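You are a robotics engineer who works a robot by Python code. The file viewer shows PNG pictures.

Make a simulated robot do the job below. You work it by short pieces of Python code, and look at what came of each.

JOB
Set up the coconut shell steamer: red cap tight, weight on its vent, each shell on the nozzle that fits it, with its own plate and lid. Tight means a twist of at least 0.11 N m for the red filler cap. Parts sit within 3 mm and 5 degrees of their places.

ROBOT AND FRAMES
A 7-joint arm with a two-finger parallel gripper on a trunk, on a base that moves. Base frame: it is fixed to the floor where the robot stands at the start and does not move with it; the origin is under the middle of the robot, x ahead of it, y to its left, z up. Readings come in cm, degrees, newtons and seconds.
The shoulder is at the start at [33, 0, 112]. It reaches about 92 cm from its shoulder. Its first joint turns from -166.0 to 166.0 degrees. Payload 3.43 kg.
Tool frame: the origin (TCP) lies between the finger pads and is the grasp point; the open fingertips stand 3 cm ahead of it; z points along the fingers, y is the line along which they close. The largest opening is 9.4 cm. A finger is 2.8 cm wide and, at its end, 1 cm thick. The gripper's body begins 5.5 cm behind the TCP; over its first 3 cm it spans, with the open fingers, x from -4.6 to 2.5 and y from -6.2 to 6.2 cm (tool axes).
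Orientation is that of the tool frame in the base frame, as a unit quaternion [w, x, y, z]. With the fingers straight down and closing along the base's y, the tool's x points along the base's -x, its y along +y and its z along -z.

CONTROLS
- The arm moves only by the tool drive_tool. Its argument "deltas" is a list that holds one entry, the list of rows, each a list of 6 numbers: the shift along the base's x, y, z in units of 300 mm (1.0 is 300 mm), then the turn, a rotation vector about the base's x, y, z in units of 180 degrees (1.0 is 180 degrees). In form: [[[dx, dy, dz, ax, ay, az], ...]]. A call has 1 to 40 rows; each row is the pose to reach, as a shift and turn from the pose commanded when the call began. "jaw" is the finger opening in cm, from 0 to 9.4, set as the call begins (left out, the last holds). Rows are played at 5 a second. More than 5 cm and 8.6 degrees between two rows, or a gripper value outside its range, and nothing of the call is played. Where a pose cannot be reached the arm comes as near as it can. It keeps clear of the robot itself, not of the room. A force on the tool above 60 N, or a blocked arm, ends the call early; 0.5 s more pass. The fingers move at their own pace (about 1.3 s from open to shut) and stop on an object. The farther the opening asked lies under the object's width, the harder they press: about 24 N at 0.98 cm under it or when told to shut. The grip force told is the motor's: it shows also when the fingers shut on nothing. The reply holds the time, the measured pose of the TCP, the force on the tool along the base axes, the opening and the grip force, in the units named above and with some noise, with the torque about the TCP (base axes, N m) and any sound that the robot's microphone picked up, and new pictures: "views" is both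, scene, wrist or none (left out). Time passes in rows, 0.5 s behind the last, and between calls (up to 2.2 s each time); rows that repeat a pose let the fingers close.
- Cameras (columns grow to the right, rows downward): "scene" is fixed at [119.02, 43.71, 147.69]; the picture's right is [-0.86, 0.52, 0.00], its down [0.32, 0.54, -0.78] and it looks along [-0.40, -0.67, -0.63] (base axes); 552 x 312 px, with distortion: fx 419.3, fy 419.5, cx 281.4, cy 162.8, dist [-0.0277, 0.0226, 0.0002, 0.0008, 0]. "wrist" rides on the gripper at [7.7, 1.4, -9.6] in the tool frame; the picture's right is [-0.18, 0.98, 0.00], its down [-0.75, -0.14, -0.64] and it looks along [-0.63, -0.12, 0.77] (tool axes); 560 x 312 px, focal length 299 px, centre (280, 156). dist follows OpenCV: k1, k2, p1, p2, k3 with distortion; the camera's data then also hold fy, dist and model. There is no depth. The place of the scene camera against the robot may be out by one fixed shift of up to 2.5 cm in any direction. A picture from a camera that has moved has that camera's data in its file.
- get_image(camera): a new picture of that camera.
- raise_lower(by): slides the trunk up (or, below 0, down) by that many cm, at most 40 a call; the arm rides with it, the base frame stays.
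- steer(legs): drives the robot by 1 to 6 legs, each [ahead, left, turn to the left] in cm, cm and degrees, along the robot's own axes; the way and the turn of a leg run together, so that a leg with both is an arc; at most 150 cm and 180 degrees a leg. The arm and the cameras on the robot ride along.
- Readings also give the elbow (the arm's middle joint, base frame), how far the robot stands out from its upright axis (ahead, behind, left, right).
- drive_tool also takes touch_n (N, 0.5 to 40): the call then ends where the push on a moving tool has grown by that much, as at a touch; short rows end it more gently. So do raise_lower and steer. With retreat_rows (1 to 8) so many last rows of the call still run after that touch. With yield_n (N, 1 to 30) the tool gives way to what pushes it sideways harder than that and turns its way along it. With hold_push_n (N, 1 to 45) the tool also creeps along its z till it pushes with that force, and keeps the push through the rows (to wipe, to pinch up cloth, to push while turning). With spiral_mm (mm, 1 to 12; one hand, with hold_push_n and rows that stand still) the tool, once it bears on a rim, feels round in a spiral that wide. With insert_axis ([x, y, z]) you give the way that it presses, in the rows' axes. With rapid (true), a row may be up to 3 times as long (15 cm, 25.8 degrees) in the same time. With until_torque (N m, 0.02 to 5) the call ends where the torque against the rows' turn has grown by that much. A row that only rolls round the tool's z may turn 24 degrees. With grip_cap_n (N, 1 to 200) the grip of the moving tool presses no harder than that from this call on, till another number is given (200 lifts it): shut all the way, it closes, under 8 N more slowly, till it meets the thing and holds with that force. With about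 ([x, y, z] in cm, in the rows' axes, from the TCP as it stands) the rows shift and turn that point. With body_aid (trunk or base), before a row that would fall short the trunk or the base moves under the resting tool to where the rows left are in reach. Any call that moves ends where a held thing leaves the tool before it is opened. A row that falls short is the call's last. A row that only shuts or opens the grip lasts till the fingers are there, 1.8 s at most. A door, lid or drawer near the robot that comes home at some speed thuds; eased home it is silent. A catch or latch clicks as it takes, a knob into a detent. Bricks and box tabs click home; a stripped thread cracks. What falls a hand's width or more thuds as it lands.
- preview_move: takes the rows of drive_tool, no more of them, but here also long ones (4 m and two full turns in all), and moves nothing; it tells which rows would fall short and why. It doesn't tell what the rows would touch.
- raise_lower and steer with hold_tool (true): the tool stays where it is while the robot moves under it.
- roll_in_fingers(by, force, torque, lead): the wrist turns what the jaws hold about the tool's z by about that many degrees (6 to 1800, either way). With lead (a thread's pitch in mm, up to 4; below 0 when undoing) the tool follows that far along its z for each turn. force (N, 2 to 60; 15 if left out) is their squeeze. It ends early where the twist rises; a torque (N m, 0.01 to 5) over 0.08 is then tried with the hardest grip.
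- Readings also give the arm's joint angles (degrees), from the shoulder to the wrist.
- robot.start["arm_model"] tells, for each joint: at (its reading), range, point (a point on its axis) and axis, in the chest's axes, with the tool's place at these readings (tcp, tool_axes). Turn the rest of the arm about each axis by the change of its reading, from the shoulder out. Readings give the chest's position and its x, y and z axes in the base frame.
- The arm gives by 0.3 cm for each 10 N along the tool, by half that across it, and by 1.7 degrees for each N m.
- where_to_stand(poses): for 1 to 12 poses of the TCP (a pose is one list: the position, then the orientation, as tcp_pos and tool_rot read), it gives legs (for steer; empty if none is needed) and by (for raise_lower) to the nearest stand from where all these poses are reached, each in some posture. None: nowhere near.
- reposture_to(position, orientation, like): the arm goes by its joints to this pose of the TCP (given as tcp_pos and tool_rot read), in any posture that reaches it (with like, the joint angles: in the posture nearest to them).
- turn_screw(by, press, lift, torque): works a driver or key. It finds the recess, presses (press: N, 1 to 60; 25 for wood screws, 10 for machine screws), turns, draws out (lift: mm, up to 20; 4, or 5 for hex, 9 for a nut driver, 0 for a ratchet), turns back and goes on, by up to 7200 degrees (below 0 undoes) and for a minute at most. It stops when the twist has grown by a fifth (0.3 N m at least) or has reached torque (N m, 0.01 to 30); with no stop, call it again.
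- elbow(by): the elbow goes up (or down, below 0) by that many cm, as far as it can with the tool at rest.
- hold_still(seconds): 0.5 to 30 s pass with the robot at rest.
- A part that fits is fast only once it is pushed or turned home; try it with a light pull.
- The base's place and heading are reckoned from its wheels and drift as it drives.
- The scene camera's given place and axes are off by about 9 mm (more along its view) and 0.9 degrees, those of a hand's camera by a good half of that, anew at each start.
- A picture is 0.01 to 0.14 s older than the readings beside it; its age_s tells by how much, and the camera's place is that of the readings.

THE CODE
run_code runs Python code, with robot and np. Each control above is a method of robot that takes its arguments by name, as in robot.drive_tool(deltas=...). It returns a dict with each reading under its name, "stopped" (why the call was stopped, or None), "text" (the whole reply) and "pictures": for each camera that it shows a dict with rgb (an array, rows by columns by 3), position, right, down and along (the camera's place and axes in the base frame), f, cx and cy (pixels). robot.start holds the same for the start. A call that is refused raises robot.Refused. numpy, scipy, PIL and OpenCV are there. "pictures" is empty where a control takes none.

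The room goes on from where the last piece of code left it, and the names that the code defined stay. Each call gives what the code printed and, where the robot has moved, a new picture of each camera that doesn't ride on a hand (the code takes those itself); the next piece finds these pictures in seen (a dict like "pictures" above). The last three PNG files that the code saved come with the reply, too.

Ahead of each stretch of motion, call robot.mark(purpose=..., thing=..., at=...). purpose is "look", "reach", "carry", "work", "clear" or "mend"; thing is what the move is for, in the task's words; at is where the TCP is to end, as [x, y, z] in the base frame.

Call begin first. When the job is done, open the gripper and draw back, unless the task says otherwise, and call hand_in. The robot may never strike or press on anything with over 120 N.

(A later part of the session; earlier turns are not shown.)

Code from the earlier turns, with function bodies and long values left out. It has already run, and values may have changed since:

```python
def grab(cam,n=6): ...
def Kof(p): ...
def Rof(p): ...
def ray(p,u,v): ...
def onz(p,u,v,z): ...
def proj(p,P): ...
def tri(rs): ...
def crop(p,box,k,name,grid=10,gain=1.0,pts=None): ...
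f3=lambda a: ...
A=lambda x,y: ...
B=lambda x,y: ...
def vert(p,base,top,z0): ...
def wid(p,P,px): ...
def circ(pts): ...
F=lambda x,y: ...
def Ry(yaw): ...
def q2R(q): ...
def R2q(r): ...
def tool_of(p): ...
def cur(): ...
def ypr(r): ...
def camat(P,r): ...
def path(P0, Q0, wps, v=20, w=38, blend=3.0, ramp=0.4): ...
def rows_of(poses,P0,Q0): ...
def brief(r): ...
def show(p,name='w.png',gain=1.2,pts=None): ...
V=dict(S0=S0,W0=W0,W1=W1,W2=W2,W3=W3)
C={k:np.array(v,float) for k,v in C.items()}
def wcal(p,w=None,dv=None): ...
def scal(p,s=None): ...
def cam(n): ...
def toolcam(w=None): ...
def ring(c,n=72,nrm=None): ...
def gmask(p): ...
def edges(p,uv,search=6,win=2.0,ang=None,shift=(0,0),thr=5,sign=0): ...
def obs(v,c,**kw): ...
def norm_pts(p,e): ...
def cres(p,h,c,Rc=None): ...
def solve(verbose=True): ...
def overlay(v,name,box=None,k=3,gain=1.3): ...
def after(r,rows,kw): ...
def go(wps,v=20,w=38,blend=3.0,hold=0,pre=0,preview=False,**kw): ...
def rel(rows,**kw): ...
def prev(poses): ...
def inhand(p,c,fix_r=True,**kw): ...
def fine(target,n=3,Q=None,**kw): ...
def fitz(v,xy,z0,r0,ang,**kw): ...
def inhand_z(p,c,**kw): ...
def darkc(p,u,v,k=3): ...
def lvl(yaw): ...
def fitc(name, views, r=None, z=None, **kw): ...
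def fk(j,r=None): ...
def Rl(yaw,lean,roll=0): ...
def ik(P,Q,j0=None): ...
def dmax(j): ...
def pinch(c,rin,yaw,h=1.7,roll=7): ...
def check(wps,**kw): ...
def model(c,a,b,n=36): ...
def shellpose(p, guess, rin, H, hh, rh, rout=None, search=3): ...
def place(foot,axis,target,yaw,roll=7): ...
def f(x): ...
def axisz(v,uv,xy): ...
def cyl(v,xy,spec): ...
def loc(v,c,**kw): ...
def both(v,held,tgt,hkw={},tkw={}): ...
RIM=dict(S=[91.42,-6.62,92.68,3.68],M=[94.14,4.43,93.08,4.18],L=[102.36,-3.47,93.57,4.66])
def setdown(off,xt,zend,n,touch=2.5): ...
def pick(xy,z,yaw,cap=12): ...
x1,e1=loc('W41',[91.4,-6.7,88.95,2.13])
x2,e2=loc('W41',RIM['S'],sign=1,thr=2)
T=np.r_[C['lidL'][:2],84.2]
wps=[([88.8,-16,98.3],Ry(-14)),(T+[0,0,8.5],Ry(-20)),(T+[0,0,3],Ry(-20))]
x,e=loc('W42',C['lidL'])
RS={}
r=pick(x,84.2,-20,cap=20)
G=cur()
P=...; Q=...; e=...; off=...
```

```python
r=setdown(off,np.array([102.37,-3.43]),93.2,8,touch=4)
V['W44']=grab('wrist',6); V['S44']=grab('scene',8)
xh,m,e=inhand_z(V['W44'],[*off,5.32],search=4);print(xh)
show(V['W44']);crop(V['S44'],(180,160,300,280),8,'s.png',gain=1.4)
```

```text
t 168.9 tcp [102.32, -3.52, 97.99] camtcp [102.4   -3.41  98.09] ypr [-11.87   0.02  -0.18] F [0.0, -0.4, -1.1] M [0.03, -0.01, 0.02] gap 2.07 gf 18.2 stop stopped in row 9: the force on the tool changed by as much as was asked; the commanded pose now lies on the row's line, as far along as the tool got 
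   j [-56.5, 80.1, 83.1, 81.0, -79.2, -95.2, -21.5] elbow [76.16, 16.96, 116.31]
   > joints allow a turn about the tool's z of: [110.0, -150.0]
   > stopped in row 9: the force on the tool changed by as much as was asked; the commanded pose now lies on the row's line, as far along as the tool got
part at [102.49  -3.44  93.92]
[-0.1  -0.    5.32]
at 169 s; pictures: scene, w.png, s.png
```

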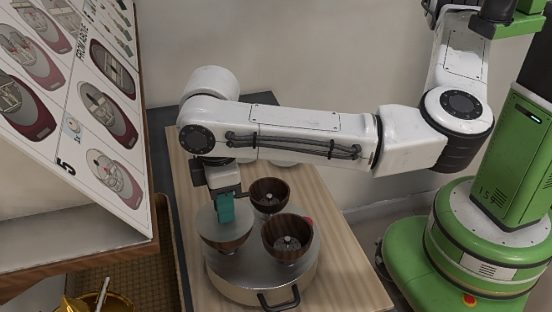

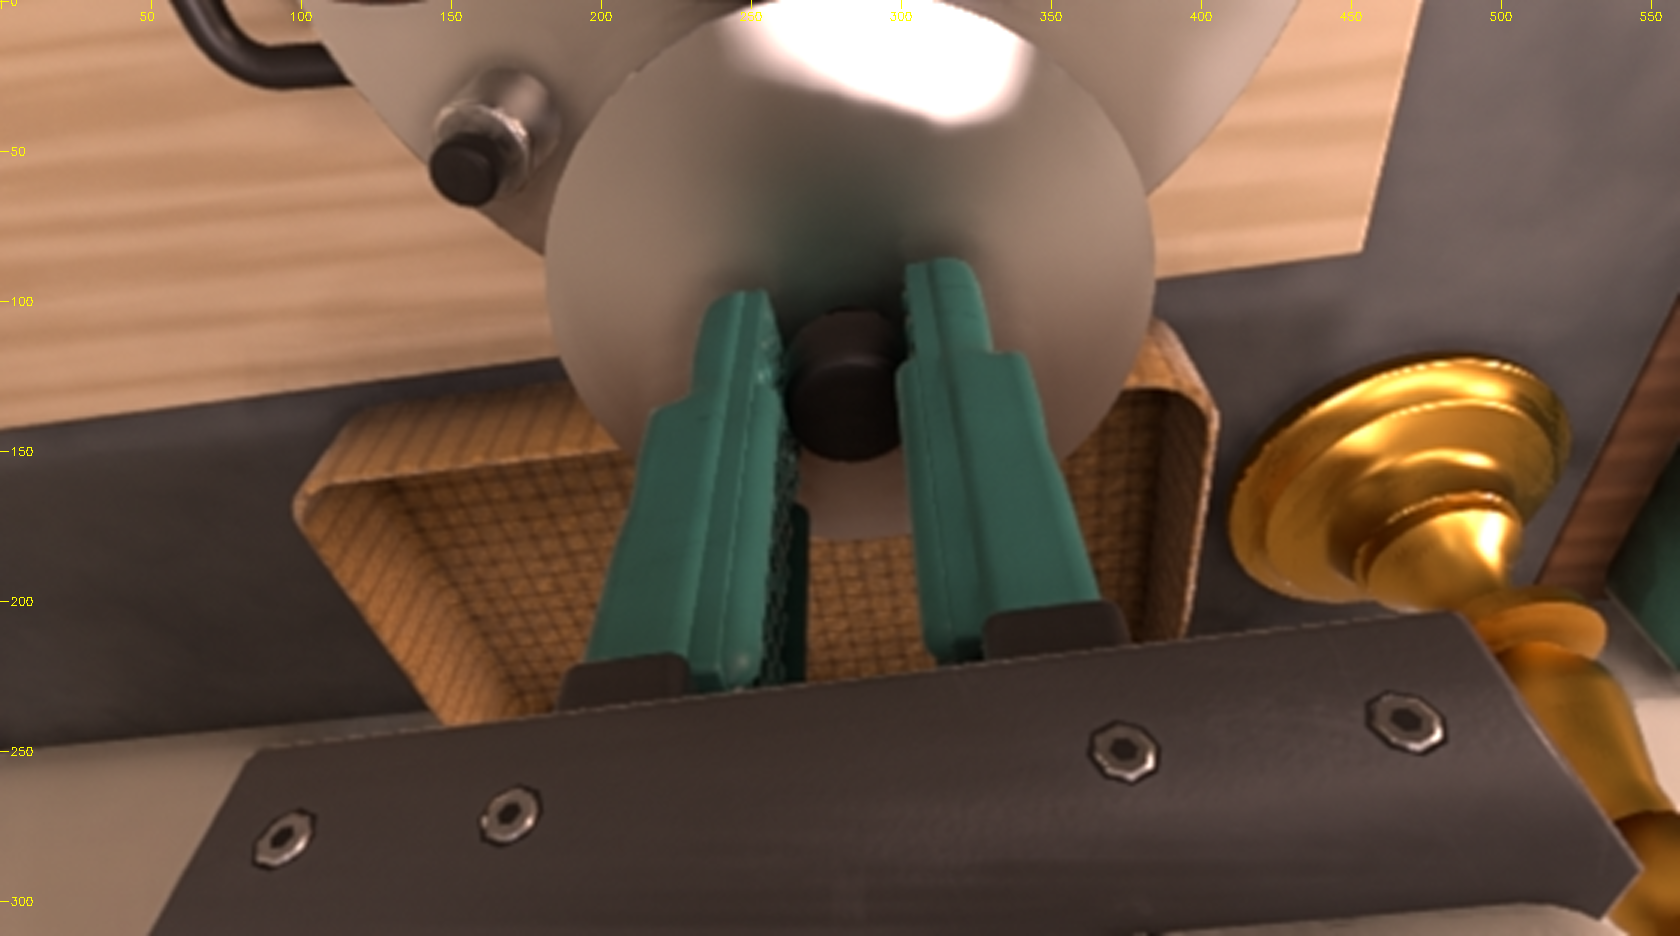

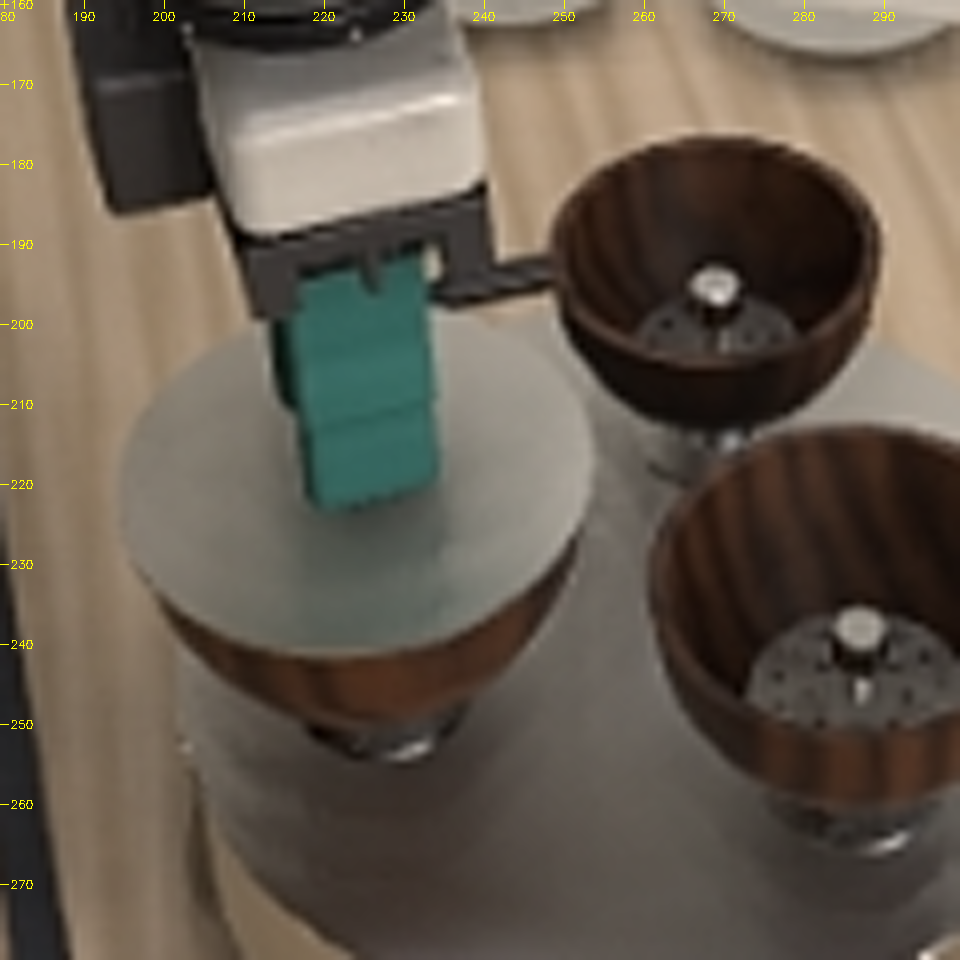

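```python
robot.mark(purpose='work',thing='large lid',at=[102.35,-3.42,97.9])
r=rel([[-.05,0,-.1*i] for i in range(1,9)],touch_n=12)
P,Q=cur();print(P+Q.apply(off))
V['W45']=grab('wrist',6); V['S45']=grab('scene',8)
xh,m,e=inhand_z(V['W45'],[*off,5.32],search=4);print(xh)
for v in ('S44','S45'): loc(v,[102.4,-3.45,93.8,5.32],search=2,ang=[(20,160)])
```

```text
t 171.1 tcp [102.29, -3.48, 97.97] camtcp [102.38  -3.37  98.07] ypr [-11.88  -0.04  -0.21] F [0.3, 1.3, 1.1] M [-0.05, -0.04, 0.04] gap 2.07 gf 18.4 stop stopped in row 8: the force on the tool changed by as much as was asked; the commanded pose now lies on the row's line, as far along as the tool got 
   j [-56.6, 79.9, 82.9, 81.1, -79.0, -95.3, -21.4] elbow [76.53, 16.99, 116.13]
   > joints allow a turn about the tool's z of: [110.0, -150.0]
   > stopped in row 8: the force on the tool changed by as much as was asked; the commanded pose now lies on the row's line, as far along as the tool got
[102.47  -3.4   93.9 ]
[-0.1  -0.01  5.32]
seen [102.46  -3.4    5.34] was [102.4   -3.45  93.8    5.32] res 0.16 25
seen [102.47  -3.25   5.26] was [102.4   -3.45  93.8    5.32] res 0.18 25
at 171 s; pictures: scene
```

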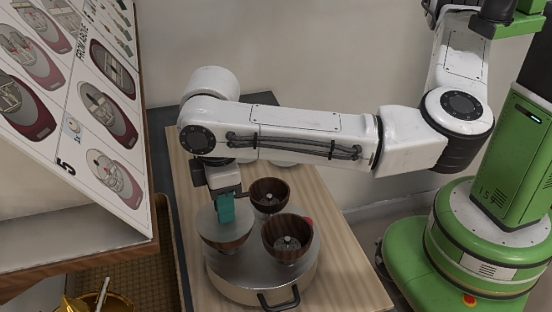

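```python
robot.mark(purpose='clear',thing='large lid',at=[101,-4.7,102.3])
P,Q=cur()
go([([P[0],P[1],101.5],Ry(-12)),([P[0]-2.5,P[1]-2.2,102],Ry(-12))],pre=3,jaw=3.6,v=16,blend=1.5)
V['W46']=grab('wrist',6)
T=np.r_[C['lidM'][:2],84.2]
robot.mark(purpose='reach',thing='middle lid',at=T.round(1).tolist())
go([([85,-19,99.5],Ry(-14)),(T+[0,0,8.5],Ry(-15)),(T+[0,0,3],Ry(-15))],blend=3,hold=2)
V['W47']=grab('wrist',8); x,e=loc('W47',C['lidM']); show(V['W47'],pts=np.r_[e,cyl('W47',x[:2],[(82.72,1.05)])])
V['S47']=grab('scene',8);crop(V['S47'],(180,160,320,280),8,'s.png',gain=1.4)
```

```text
t 173.4 tcp [99.91, -5.53, 101.69] camtcp [ 99.79  -5.46 101.77] ypr [-11.9   -0.06  -0.1 ] F [-0.1, 0.6, -0.1] M [-0.01, 0.04, -0.02] gap 3.58 gf 0.0 stop None 
   j [-56.9, 81.7, 80.1, 87.8, -81.2, -99.3, -27.5] elbow [76.21, 17.13, 117.44]
   > joints allow a turn about the tool's z of: [20.0, -150.0]
t 176.6 tcp [74.2, -28.48, 87.0] camtcp [ 74.27 -28.42  87.02] ypr [-15.17   0.05   0.13] F [0.3, -0.8, -0.4] M [0.02, 0.02, -0.02] gap 3.58 gf 0.0 stop None 
   j [-34.3, 68.6, 100.6, 120.0, -66.3, -92.1, -82.1] elbow [81.37, 3.63, 108.0]
   > mean force: [0.38, -0.32, -0.3]
   > joints allow a turn about the tool's z of: [260.0, -100.0]
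seen [ 74.48 -28.44   4.81] was [ 74.41 -28.5   80.01   4.82] res 0.12 47
at 177 s; pictures: scene, w.png, s.png
```

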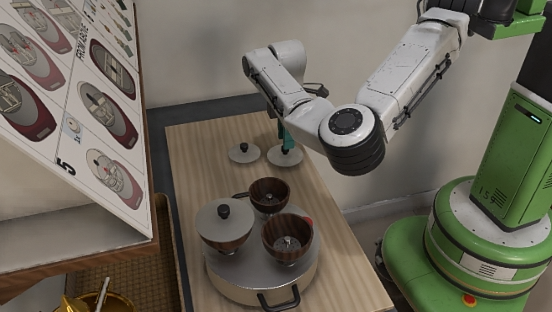

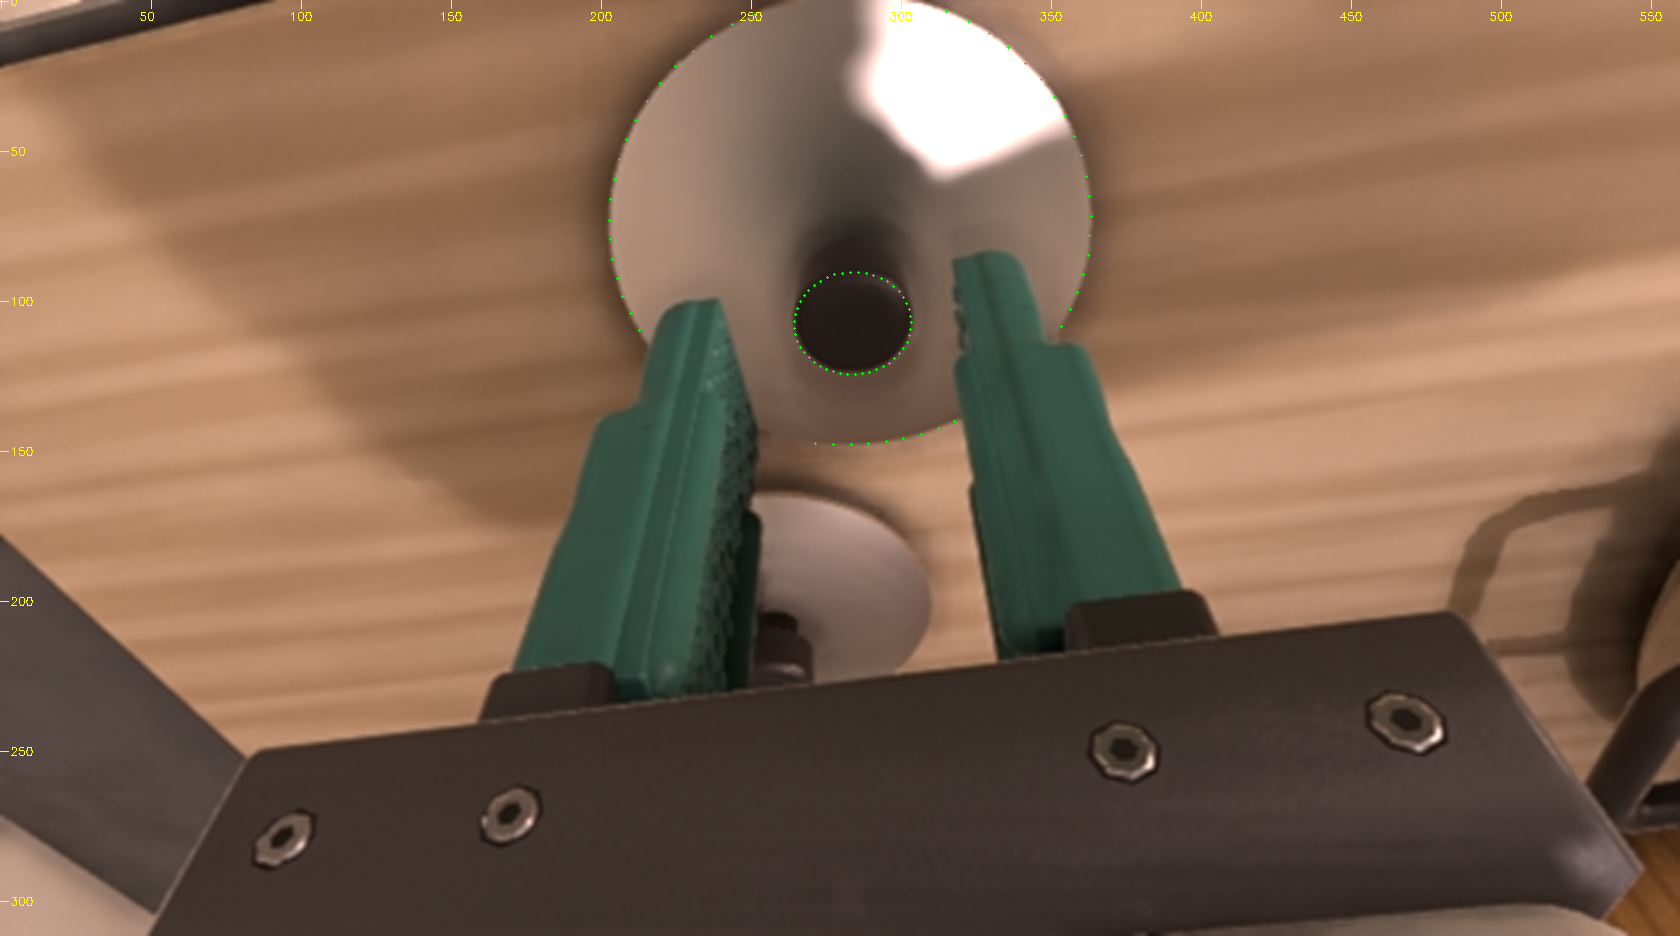

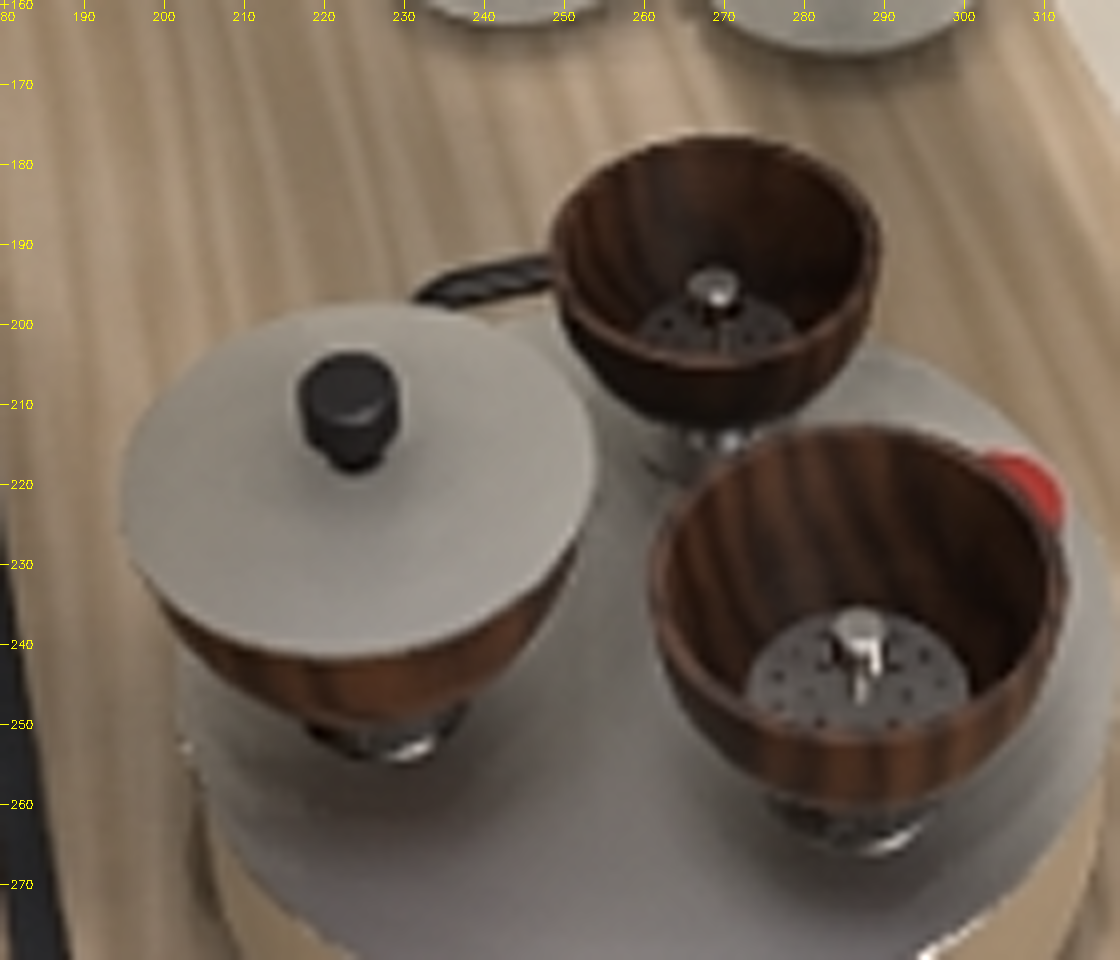

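```python
r=pick(x,84.25,-15,cap=20); G=cur()
if 1.8<r['finger_gap']<2.3:
    robot.mark(purpose='carry',thing='middle lid',at=[94.15,4.45,97.5])
    go([([74.6,-28.2,92],Ry(-15)),([83,-14,101.3],Ry(-12)),([94.15,4.45,101.5],Ry(-10)),([94.15,4.45,99.2],Ry(-10))],v=19,blend=3,hold=3)
    V['W48']=grab('wrist',8); V['S48']=grab('scene',8); P,Q=cur()
    xh,m,e=inhand_z(V['W48'],[0,0,G[0][2]-80.0,4.82],search=4); off=np.r_[xh[:2],G[0][2]-80]; print(xh,m,'lid',P+Q.apply(off))
    xs,e2=loc('W48',[91.39,-6.72,92.68,3.68],sign=1,thr=2)
    show(V['W48'],pts=np.r_[e,e2,cyl('W48',[94.17,4.46],[(93.08,4.6)])]);crop(V['S48'],(220,160,340,280),8,'s.png',gain=1.4)
```

```text
t 177.8 tcp [74.41, -28.39, 84.17] camtcp [ 74.53 -28.21  84.35] ypr [-15.11   0.06   0.15] F [1.1, -0.3, 0.3] M [0.0, -0.03, 0.0] gap 3.58 gf 0.1 stop None 
   j [-34.9, 67.2, 103.9, 117.7, -63.6, -89.3, -80.7] elbow [80.95, 3.83, 106.91]
   > joints allow a turn about the tool's z of: [270.0, -110.0]
t 179.1 tcp [74.61, -28.52, 84.21] camtcp [ 74.5  -28.37  84.35] ypr [-15.06   0.09   0.11] F [-0.7, -0.7, 0.4] M [0.02, 0.0, 0.02] gap 2.04 gf 18.9 stop None 
   j [-34.9, 67.2, 103.8, 117.5, -63.6, -89.3, -80.6] elbow [80.95, 3.83, 106.91]
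   > mean force: [-0.05, 0.02, 0.33]
   > joints allow a turn about the tool's z of: [270.0, -110.0]
t 183.0 tcp [94.16, 4.33, 99.16] camtcp [94.    4.29 99.23] ypr [-9.95 -0.03  0.01] F [-0.1, -0.1, -0.3] M [0.02, 0.0, -0.01] gap 2.04 gf 18.1 stop None 
   j [-74.1, 81.5, 85.4, 97.6, -82.1, -95.6, -23.0] elbow [68.02, 24.38, 116.85]
   > mean force: [0.16, -0.16, -0.47]
   > joints allow a turn about the tool's z of: [20.0, -150.0]
[-0.   -0.03  4.85] 0.2197978158092901 lid [94.    4.26 94.88]
seen [91.34 -6.77  3.69] was [91.39 -6.72 92.68  3.68] res 0.06 62
at 183 s; pictures: scene, w.png, s.png
```

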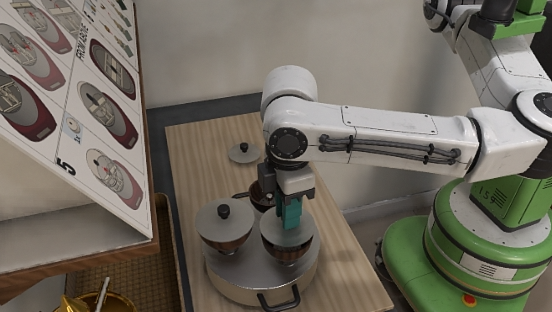

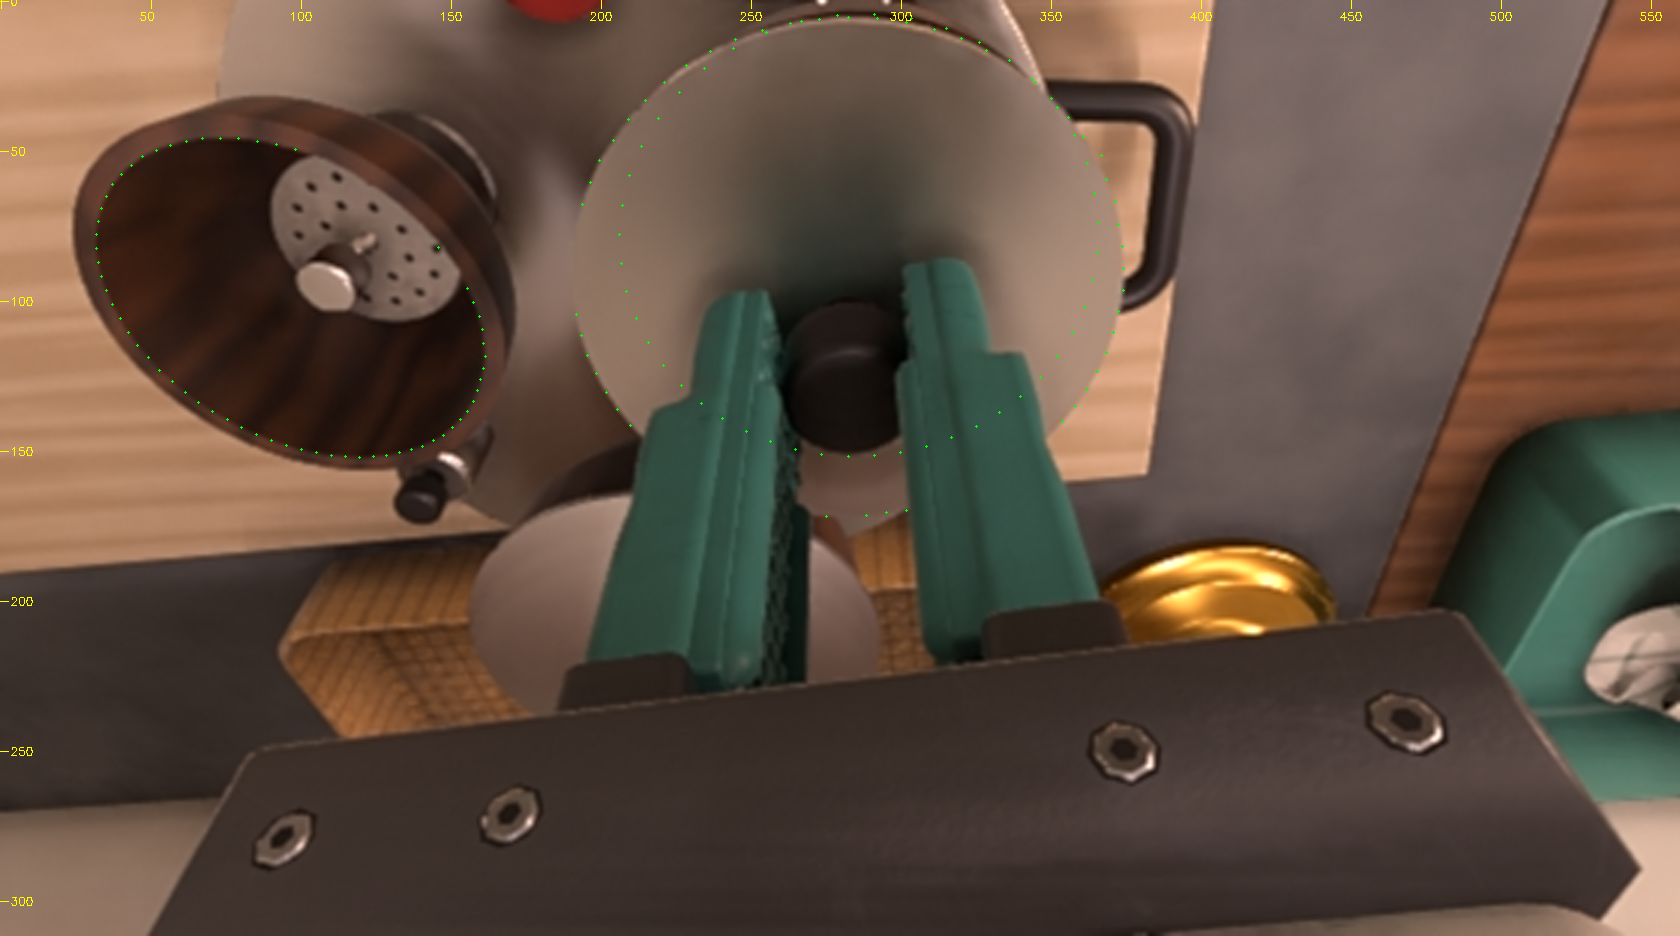

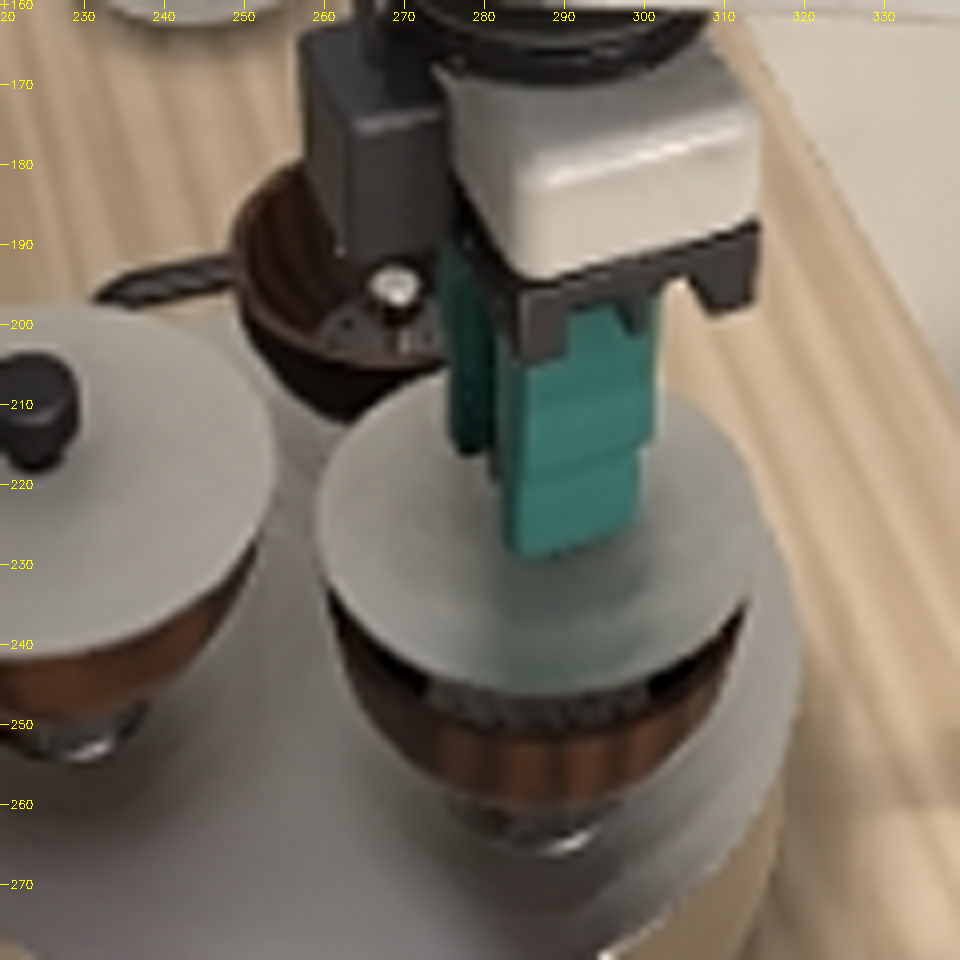

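```python
r=setdown(off,np.array([94.10,4.38]),92.6,8,touch=6)
V['W49']=grab('wrist',6); V['S49']=grab('scene',8)
xh,m,e=inhand_z(V['W49'],[*off,4.82],search=4);print(xh)
crop(V['S49'],(220,160,340,280),8,'s.png',gain=1.4)
```

```text
t 185.3 tcp [94.32, 4.36, 97.55] camtcp [94.19  4.52 97.68] ypr [-9.9  -0.07 -0.13] F [-1.0, 0.1, 1.3] M [0.0, -0.05, 0.0] gap 2.04 gf 18.4 stop stopped in row 9: the force on the tool changed by as much as was asked; the commanded pose now lies on the row's line, as far along as the tool got 
   j [-74.2, 80.0, 86.3, 97.1, -80.5, -94.7, -22.3] elbow [67.97, 24.24, 115.8]
   > joints allow a turn about the tool's z of: [50.0, -150.0]
   > stopped in row 9: the force on the tool changed by as much as was asked; the commanded pose now lies on the row's line, as far along as the tool got
part at [94.19  4.48 93.33]
[ 0.01 -0.01  4.84]
at 185 s; pictures: scene, s.png
```

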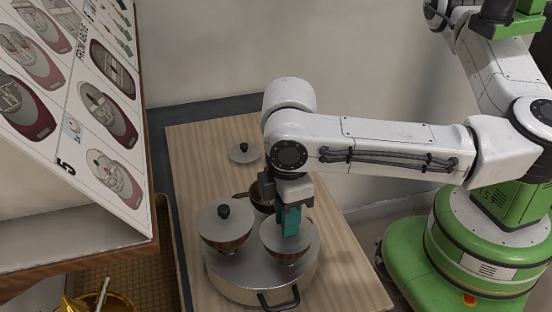

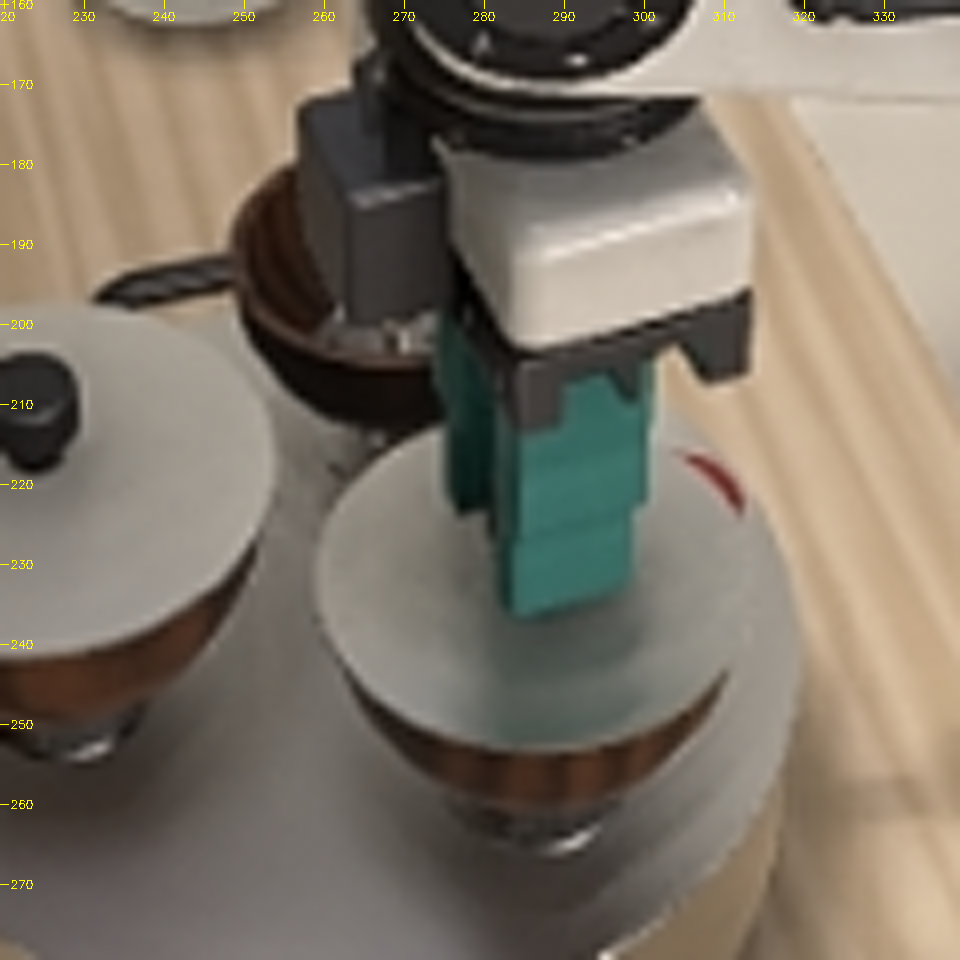

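```python
robot.mark(purpose='clear',thing='middle lid',at=[93.5,2,101.5])
P,Q=cur()
go([([P[0],P[1],101],Ry(-10)),([P[0]-.8,P[1]-2.5,101.5],Ry(-10))],pre=3,jaw=3.6,v=16,blend=1.5)
V['W50']=grab('wrist',6)
T=np.r_[C['lidS'][:2],84.2]
robot.mark(purpose='reach',thing='small lid',at=T.round(1).tolist())
go([([88,-17,99.5],Ry(-13)),(T+[0,0,8.5],Ry(-15)),(T+[0,0,3],Ry(-15))],blend=3,hold=2)
V['W51']=grab('wrist',8); x,e=loc('W51',C['lidS']); show(V['W51'],pts=np.r_[e,cyl('W51',x[:2],[(82.72,1.05)])])
V['S51']=grab('scene',8);crop(V['S51'],(180,130,360,280),7,'s.png',gain=1.4)
```

```text
t 187.6 tcp [93.34, 1.93, 101.42] camtcp [ 93.34   1.87 101.44] ypr [-9.96  0.37  0.13] F [-0.4, 0.0, -0.3] M [0.01, -0.02, 0.01] gap 3.55 gf 0.0 stop None 
   j [-71.8, 81.0, 81.9, 100.2, -82.3, -99.9, -27.3] elbow [68.82, 23.5, 116.81]
   > joints allow a turn about the tool's z of: [20.0, -140.0]
t 191.0 tcp [83.32, -34.93, 86.95] camtcp [ 83.17 -34.75  87.04] ypr [-14.95   0.18   0.11] F [-0.5, 0.0, 0.1] M [0.04, -0.01, 0.02] gap 3.55 gf 0.1 stop None 
   j [-24.8, 68.1, 92.3, 98.6, -68.2, -91.3, -69.2] elbow [82.85, -2.04, 108.59]
   > mean force: [-0.2, -0.19, -0.13]
   > joints allow a turn about the tool's z of: [240.0, -120.0]
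seen [ 83.28 -34.76   4.33] was [ 83.25 -34.88  80.01   4.32] res 0.12 53
at 191 s; pictures: scene, w.png, s.png
```

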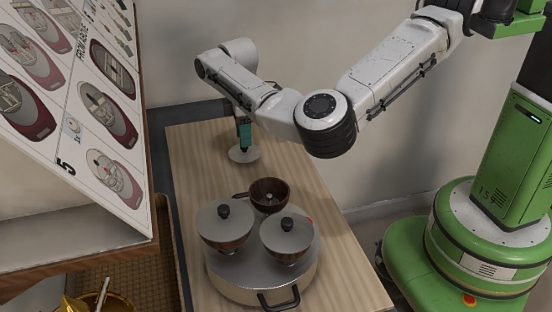

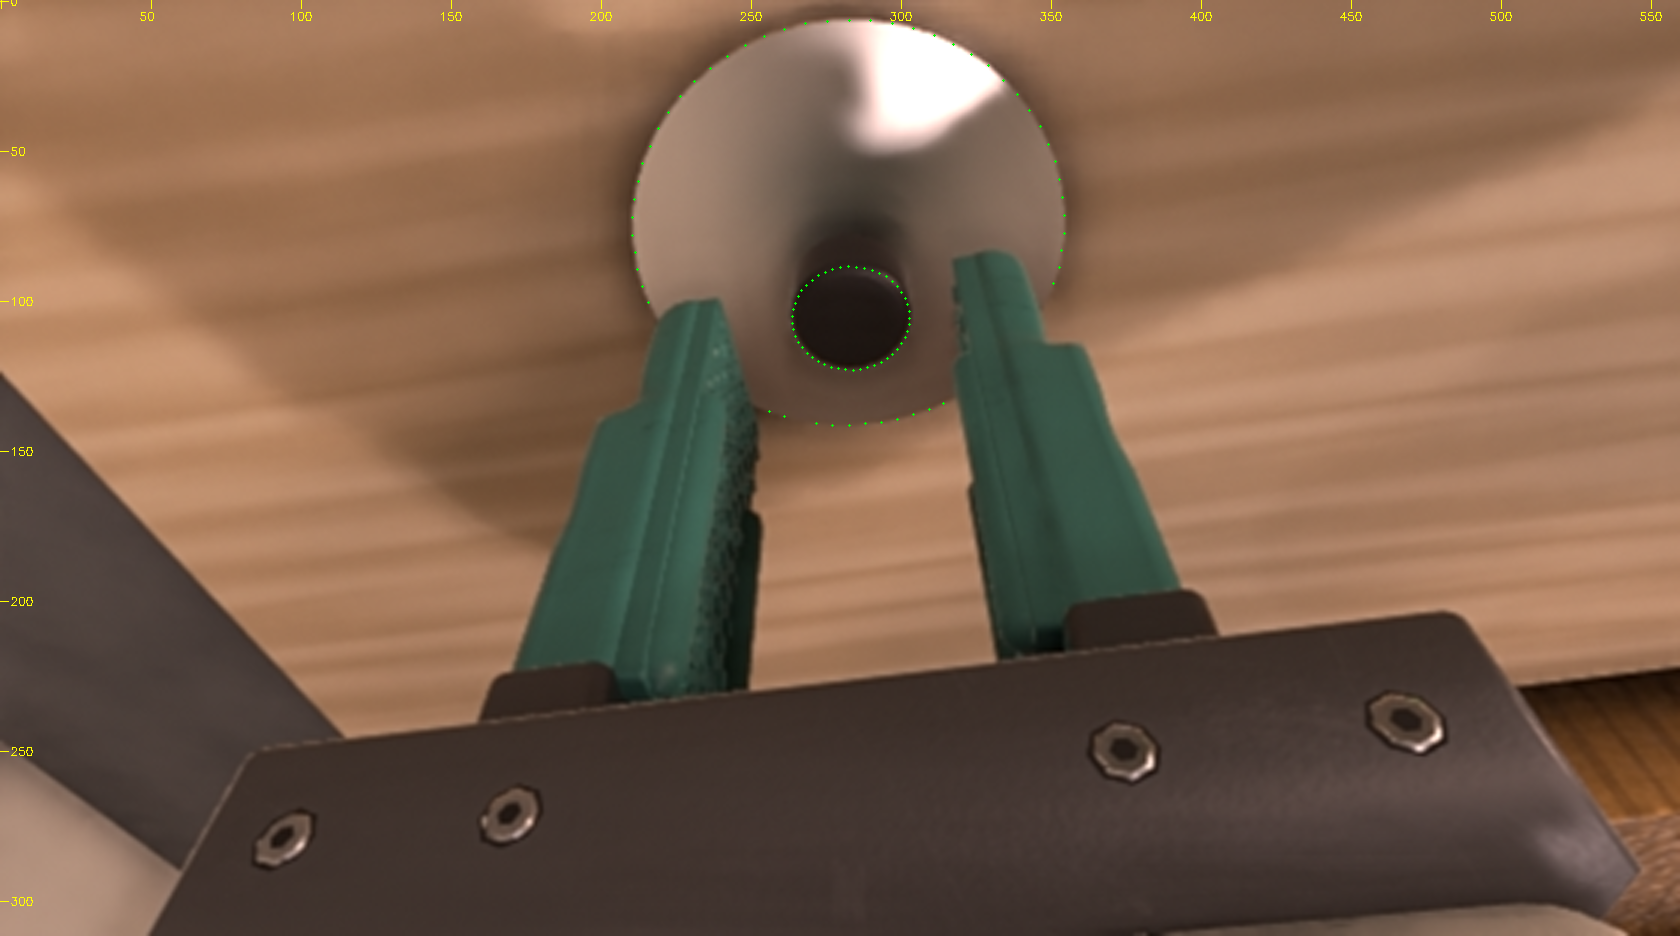

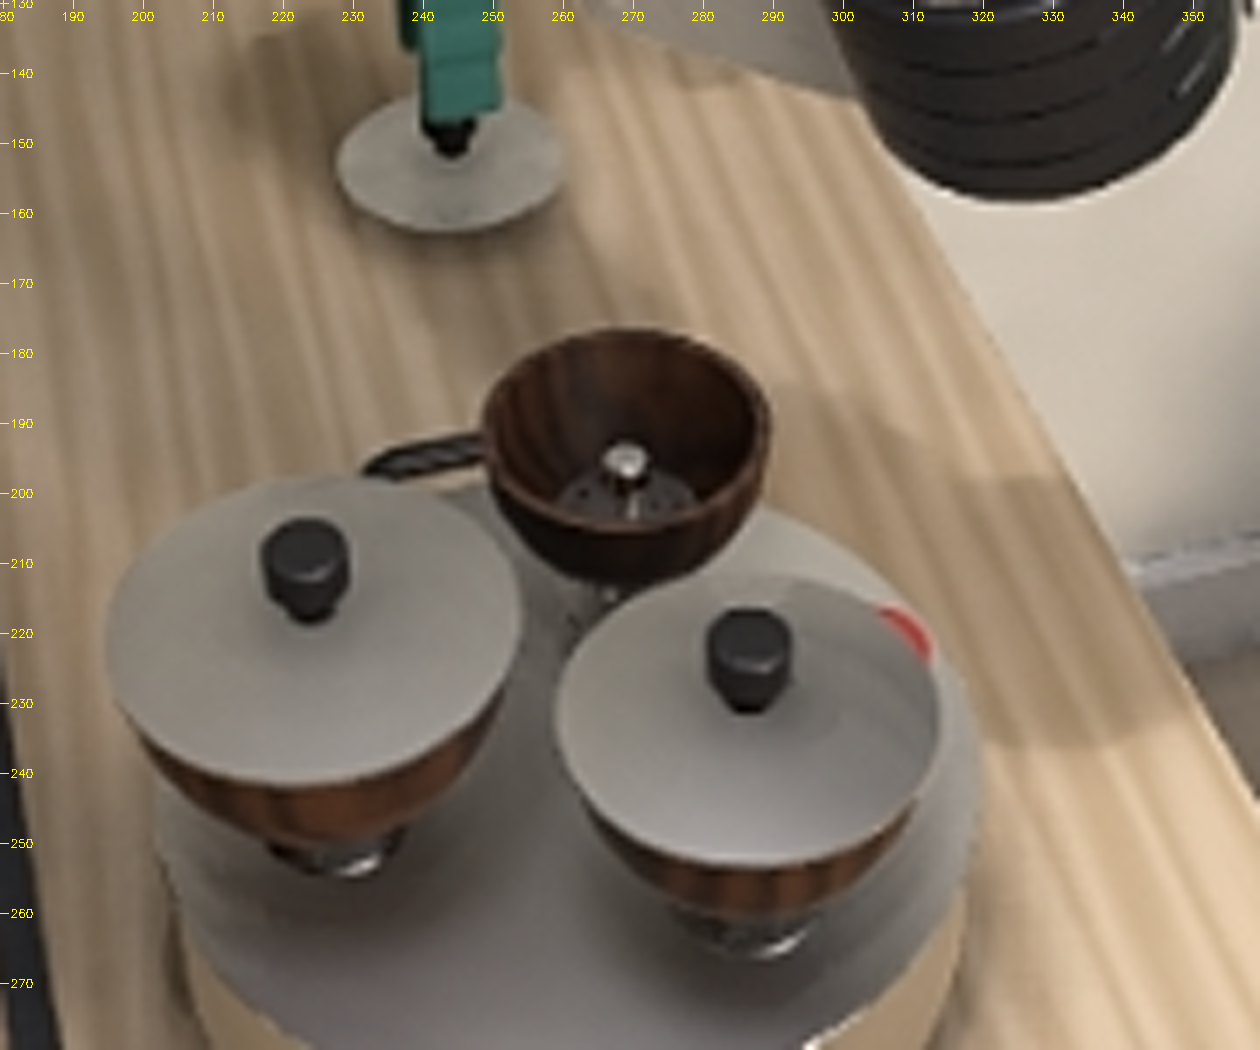

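```python
r=pick([83.28,-34.82],84.25,-15,cap=20); G=cur()
if 1.8<r['finger_gap']<2.3:
    robot.mark(purpose='carry',thing='small lid',at=[91.38,-6.72,97.1])
    go([([83.35,-34.6,92],Ry(-15)),([87.5,-20,101],Ry(-13)),([91.38,-6.72,101],Ry(-12)),([91.38,-6.72,98.8],Ry(-12))],v=19,blend=3,hold=3)
    V['W52']=grab('wrist',8); V['S52']=grab('scene',8); P,Q=cur()
    xh,m,e=inhand_z(V['W52'],[0,0,G[0][2]-80.0,4.32],search=4); off=np.r_[xh[:2],G[0][2]-80]; print(xh,m,'lid',P+Q.apply(off))
    show(V['W52'],pts=np.r_[e,cyl('W52',[91.38,-6.72],[(92.68,4.09)])]);crop(V['S52'],(210,130,330,240),8,'s.png',gain=1.4)
```

```text
t 192.3 tcp [83.3, -34.92, 84.13] camtcp [ 83.19 -34.83  84.26] ypr [-14.95   0.2    0.13] F [0.6, 0.8, 1.3] M [-0.01, 0.0, 0.04] gap 3.55 gf 0.0 stop None 
   j [-24.9, 65.8, 94.0, 96.5, -65.6, -89.3, -67.8] elbow [82.1, -1.79, 106.97]
   > joints allow a turn about the tool's z of: [240.0, -120.0]
t 193.6 tcp [83.31, -34.91, 84.16] camtcp [ 83.21 -34.82  84.29] ypr [-14.96   0.21   0.11] F [-0.1, 0.4, 0.6] M [-0.05, -0.03, 0.02] gap 2.04 gf 18.0 stop None 
   j [-24.9, 65.8, 93.9, 96.5, -65.7, -89.3, -67.7] elbow [82.1, -1.79, 106.97]
   > mean force: [-0.16, -0.05, 0.32]
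   > joints allow a turn about the tool's z of: [240.0, -120.0]
t 196.9 tcp [91.47, -6.92, 98.88] camtcp [91.49 -6.89 98.84] ypr [-12.37   0.01   0.12] F [0.0, 0.0, -0.6] M [0.0, 0.03, 0.0] gap 2.04 gf 18.4 stop None 
   j [-63.9, 80.9, 86.6, 106.0, -82.0, -95.9, -39.1] elbow [73.19, 20.22, 116.39]
   > mean force: [0.41, -0.16, -0.28]
   > joints allow a turn about the tool's z of: [40.0, -130.0]
[ 0.03 -0.02  4.35] 0.3296246869906967 lid [91.46 -6.89 94.55]
at 197 s; pictures: scene, w.png, s.png
```

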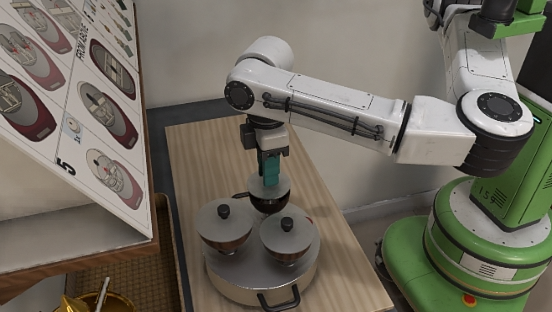

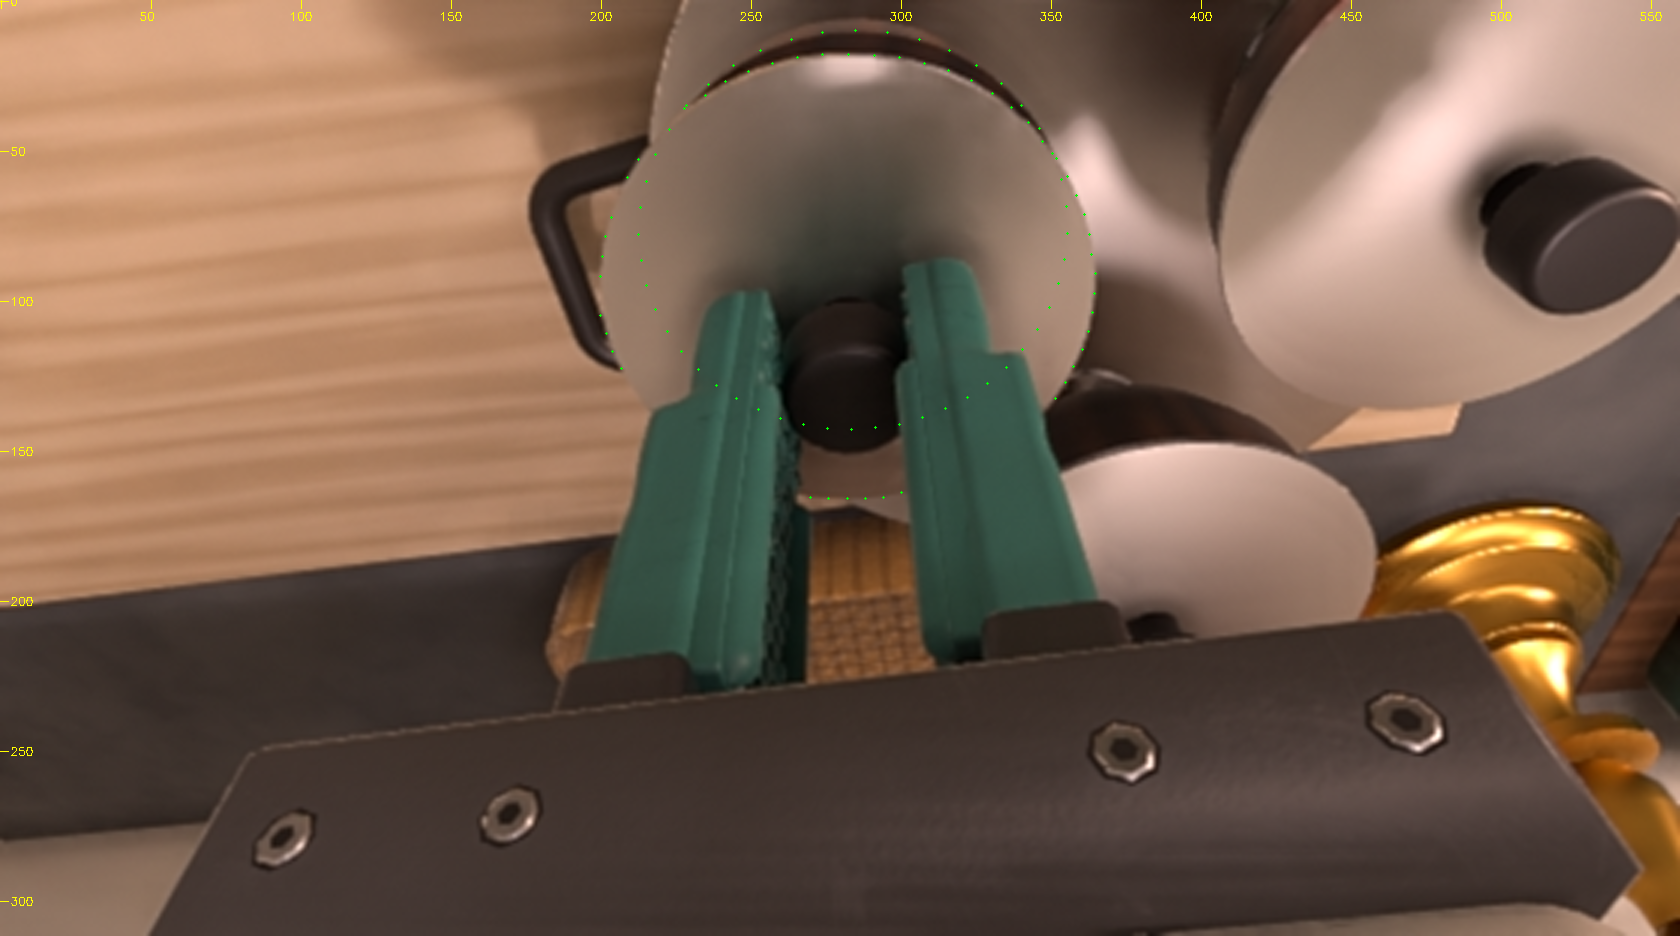

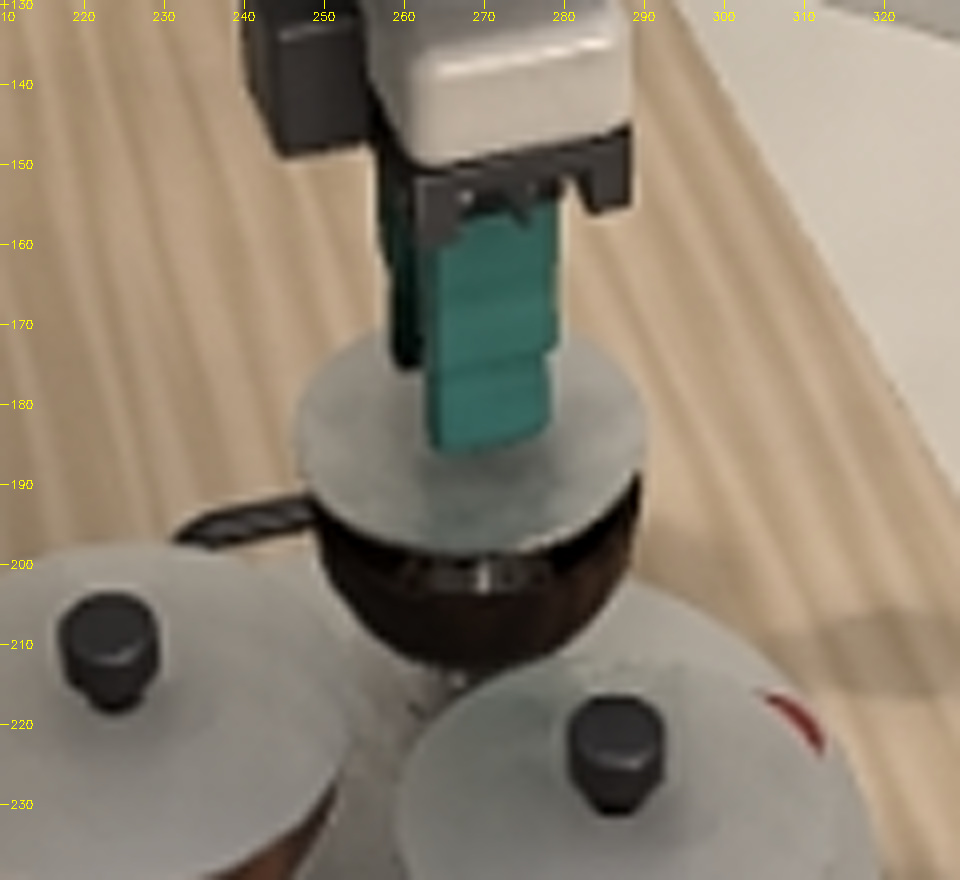

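```python
r=setdown(off,np.array([91.37,-6.79]),92.2,8,touch=6)
V['W53']=grab('wrist',6); V['S53']=grab('scene',8)
xh,m,e=inhand_z(V['W53'],[*off,4.32],search=4);print(xh)
crop(V['S53'],(210,130,330,240),8,'s.png',gain=1.4)
```

```text
t 199.2 tcp [91.58, -6.78, 97.08] camtcp [91.39 -6.62 97.09] ypr [-12.41  -0.     0.17] F [-0.2, -0.3, 1.7] M [0.0, -0.02, 0.06] gap 2.04 gf 19.0 stop stopped in row 9: the force on the tool changed by as much as was asked; the commanded pose now lies on the row's line, as far along as the tool got 
   j [-64.4, 79.3, 87.9, 105.9, -80.1, -95.0, -38.5] elbow [73.09, 20.43, 115.54]
   > joints allow a turn about the tool's z of: [70.0, -140.0]
   > stopped in row 9: the force on the tool changed by as much as was asked; the commanded pose now lies on the row's line, as far along as the tool got
part at [91.35 -6.62 92.8 ]
[ 0.03 -0.02  4.35]
at 199 s; pictures: scene, s.png
```

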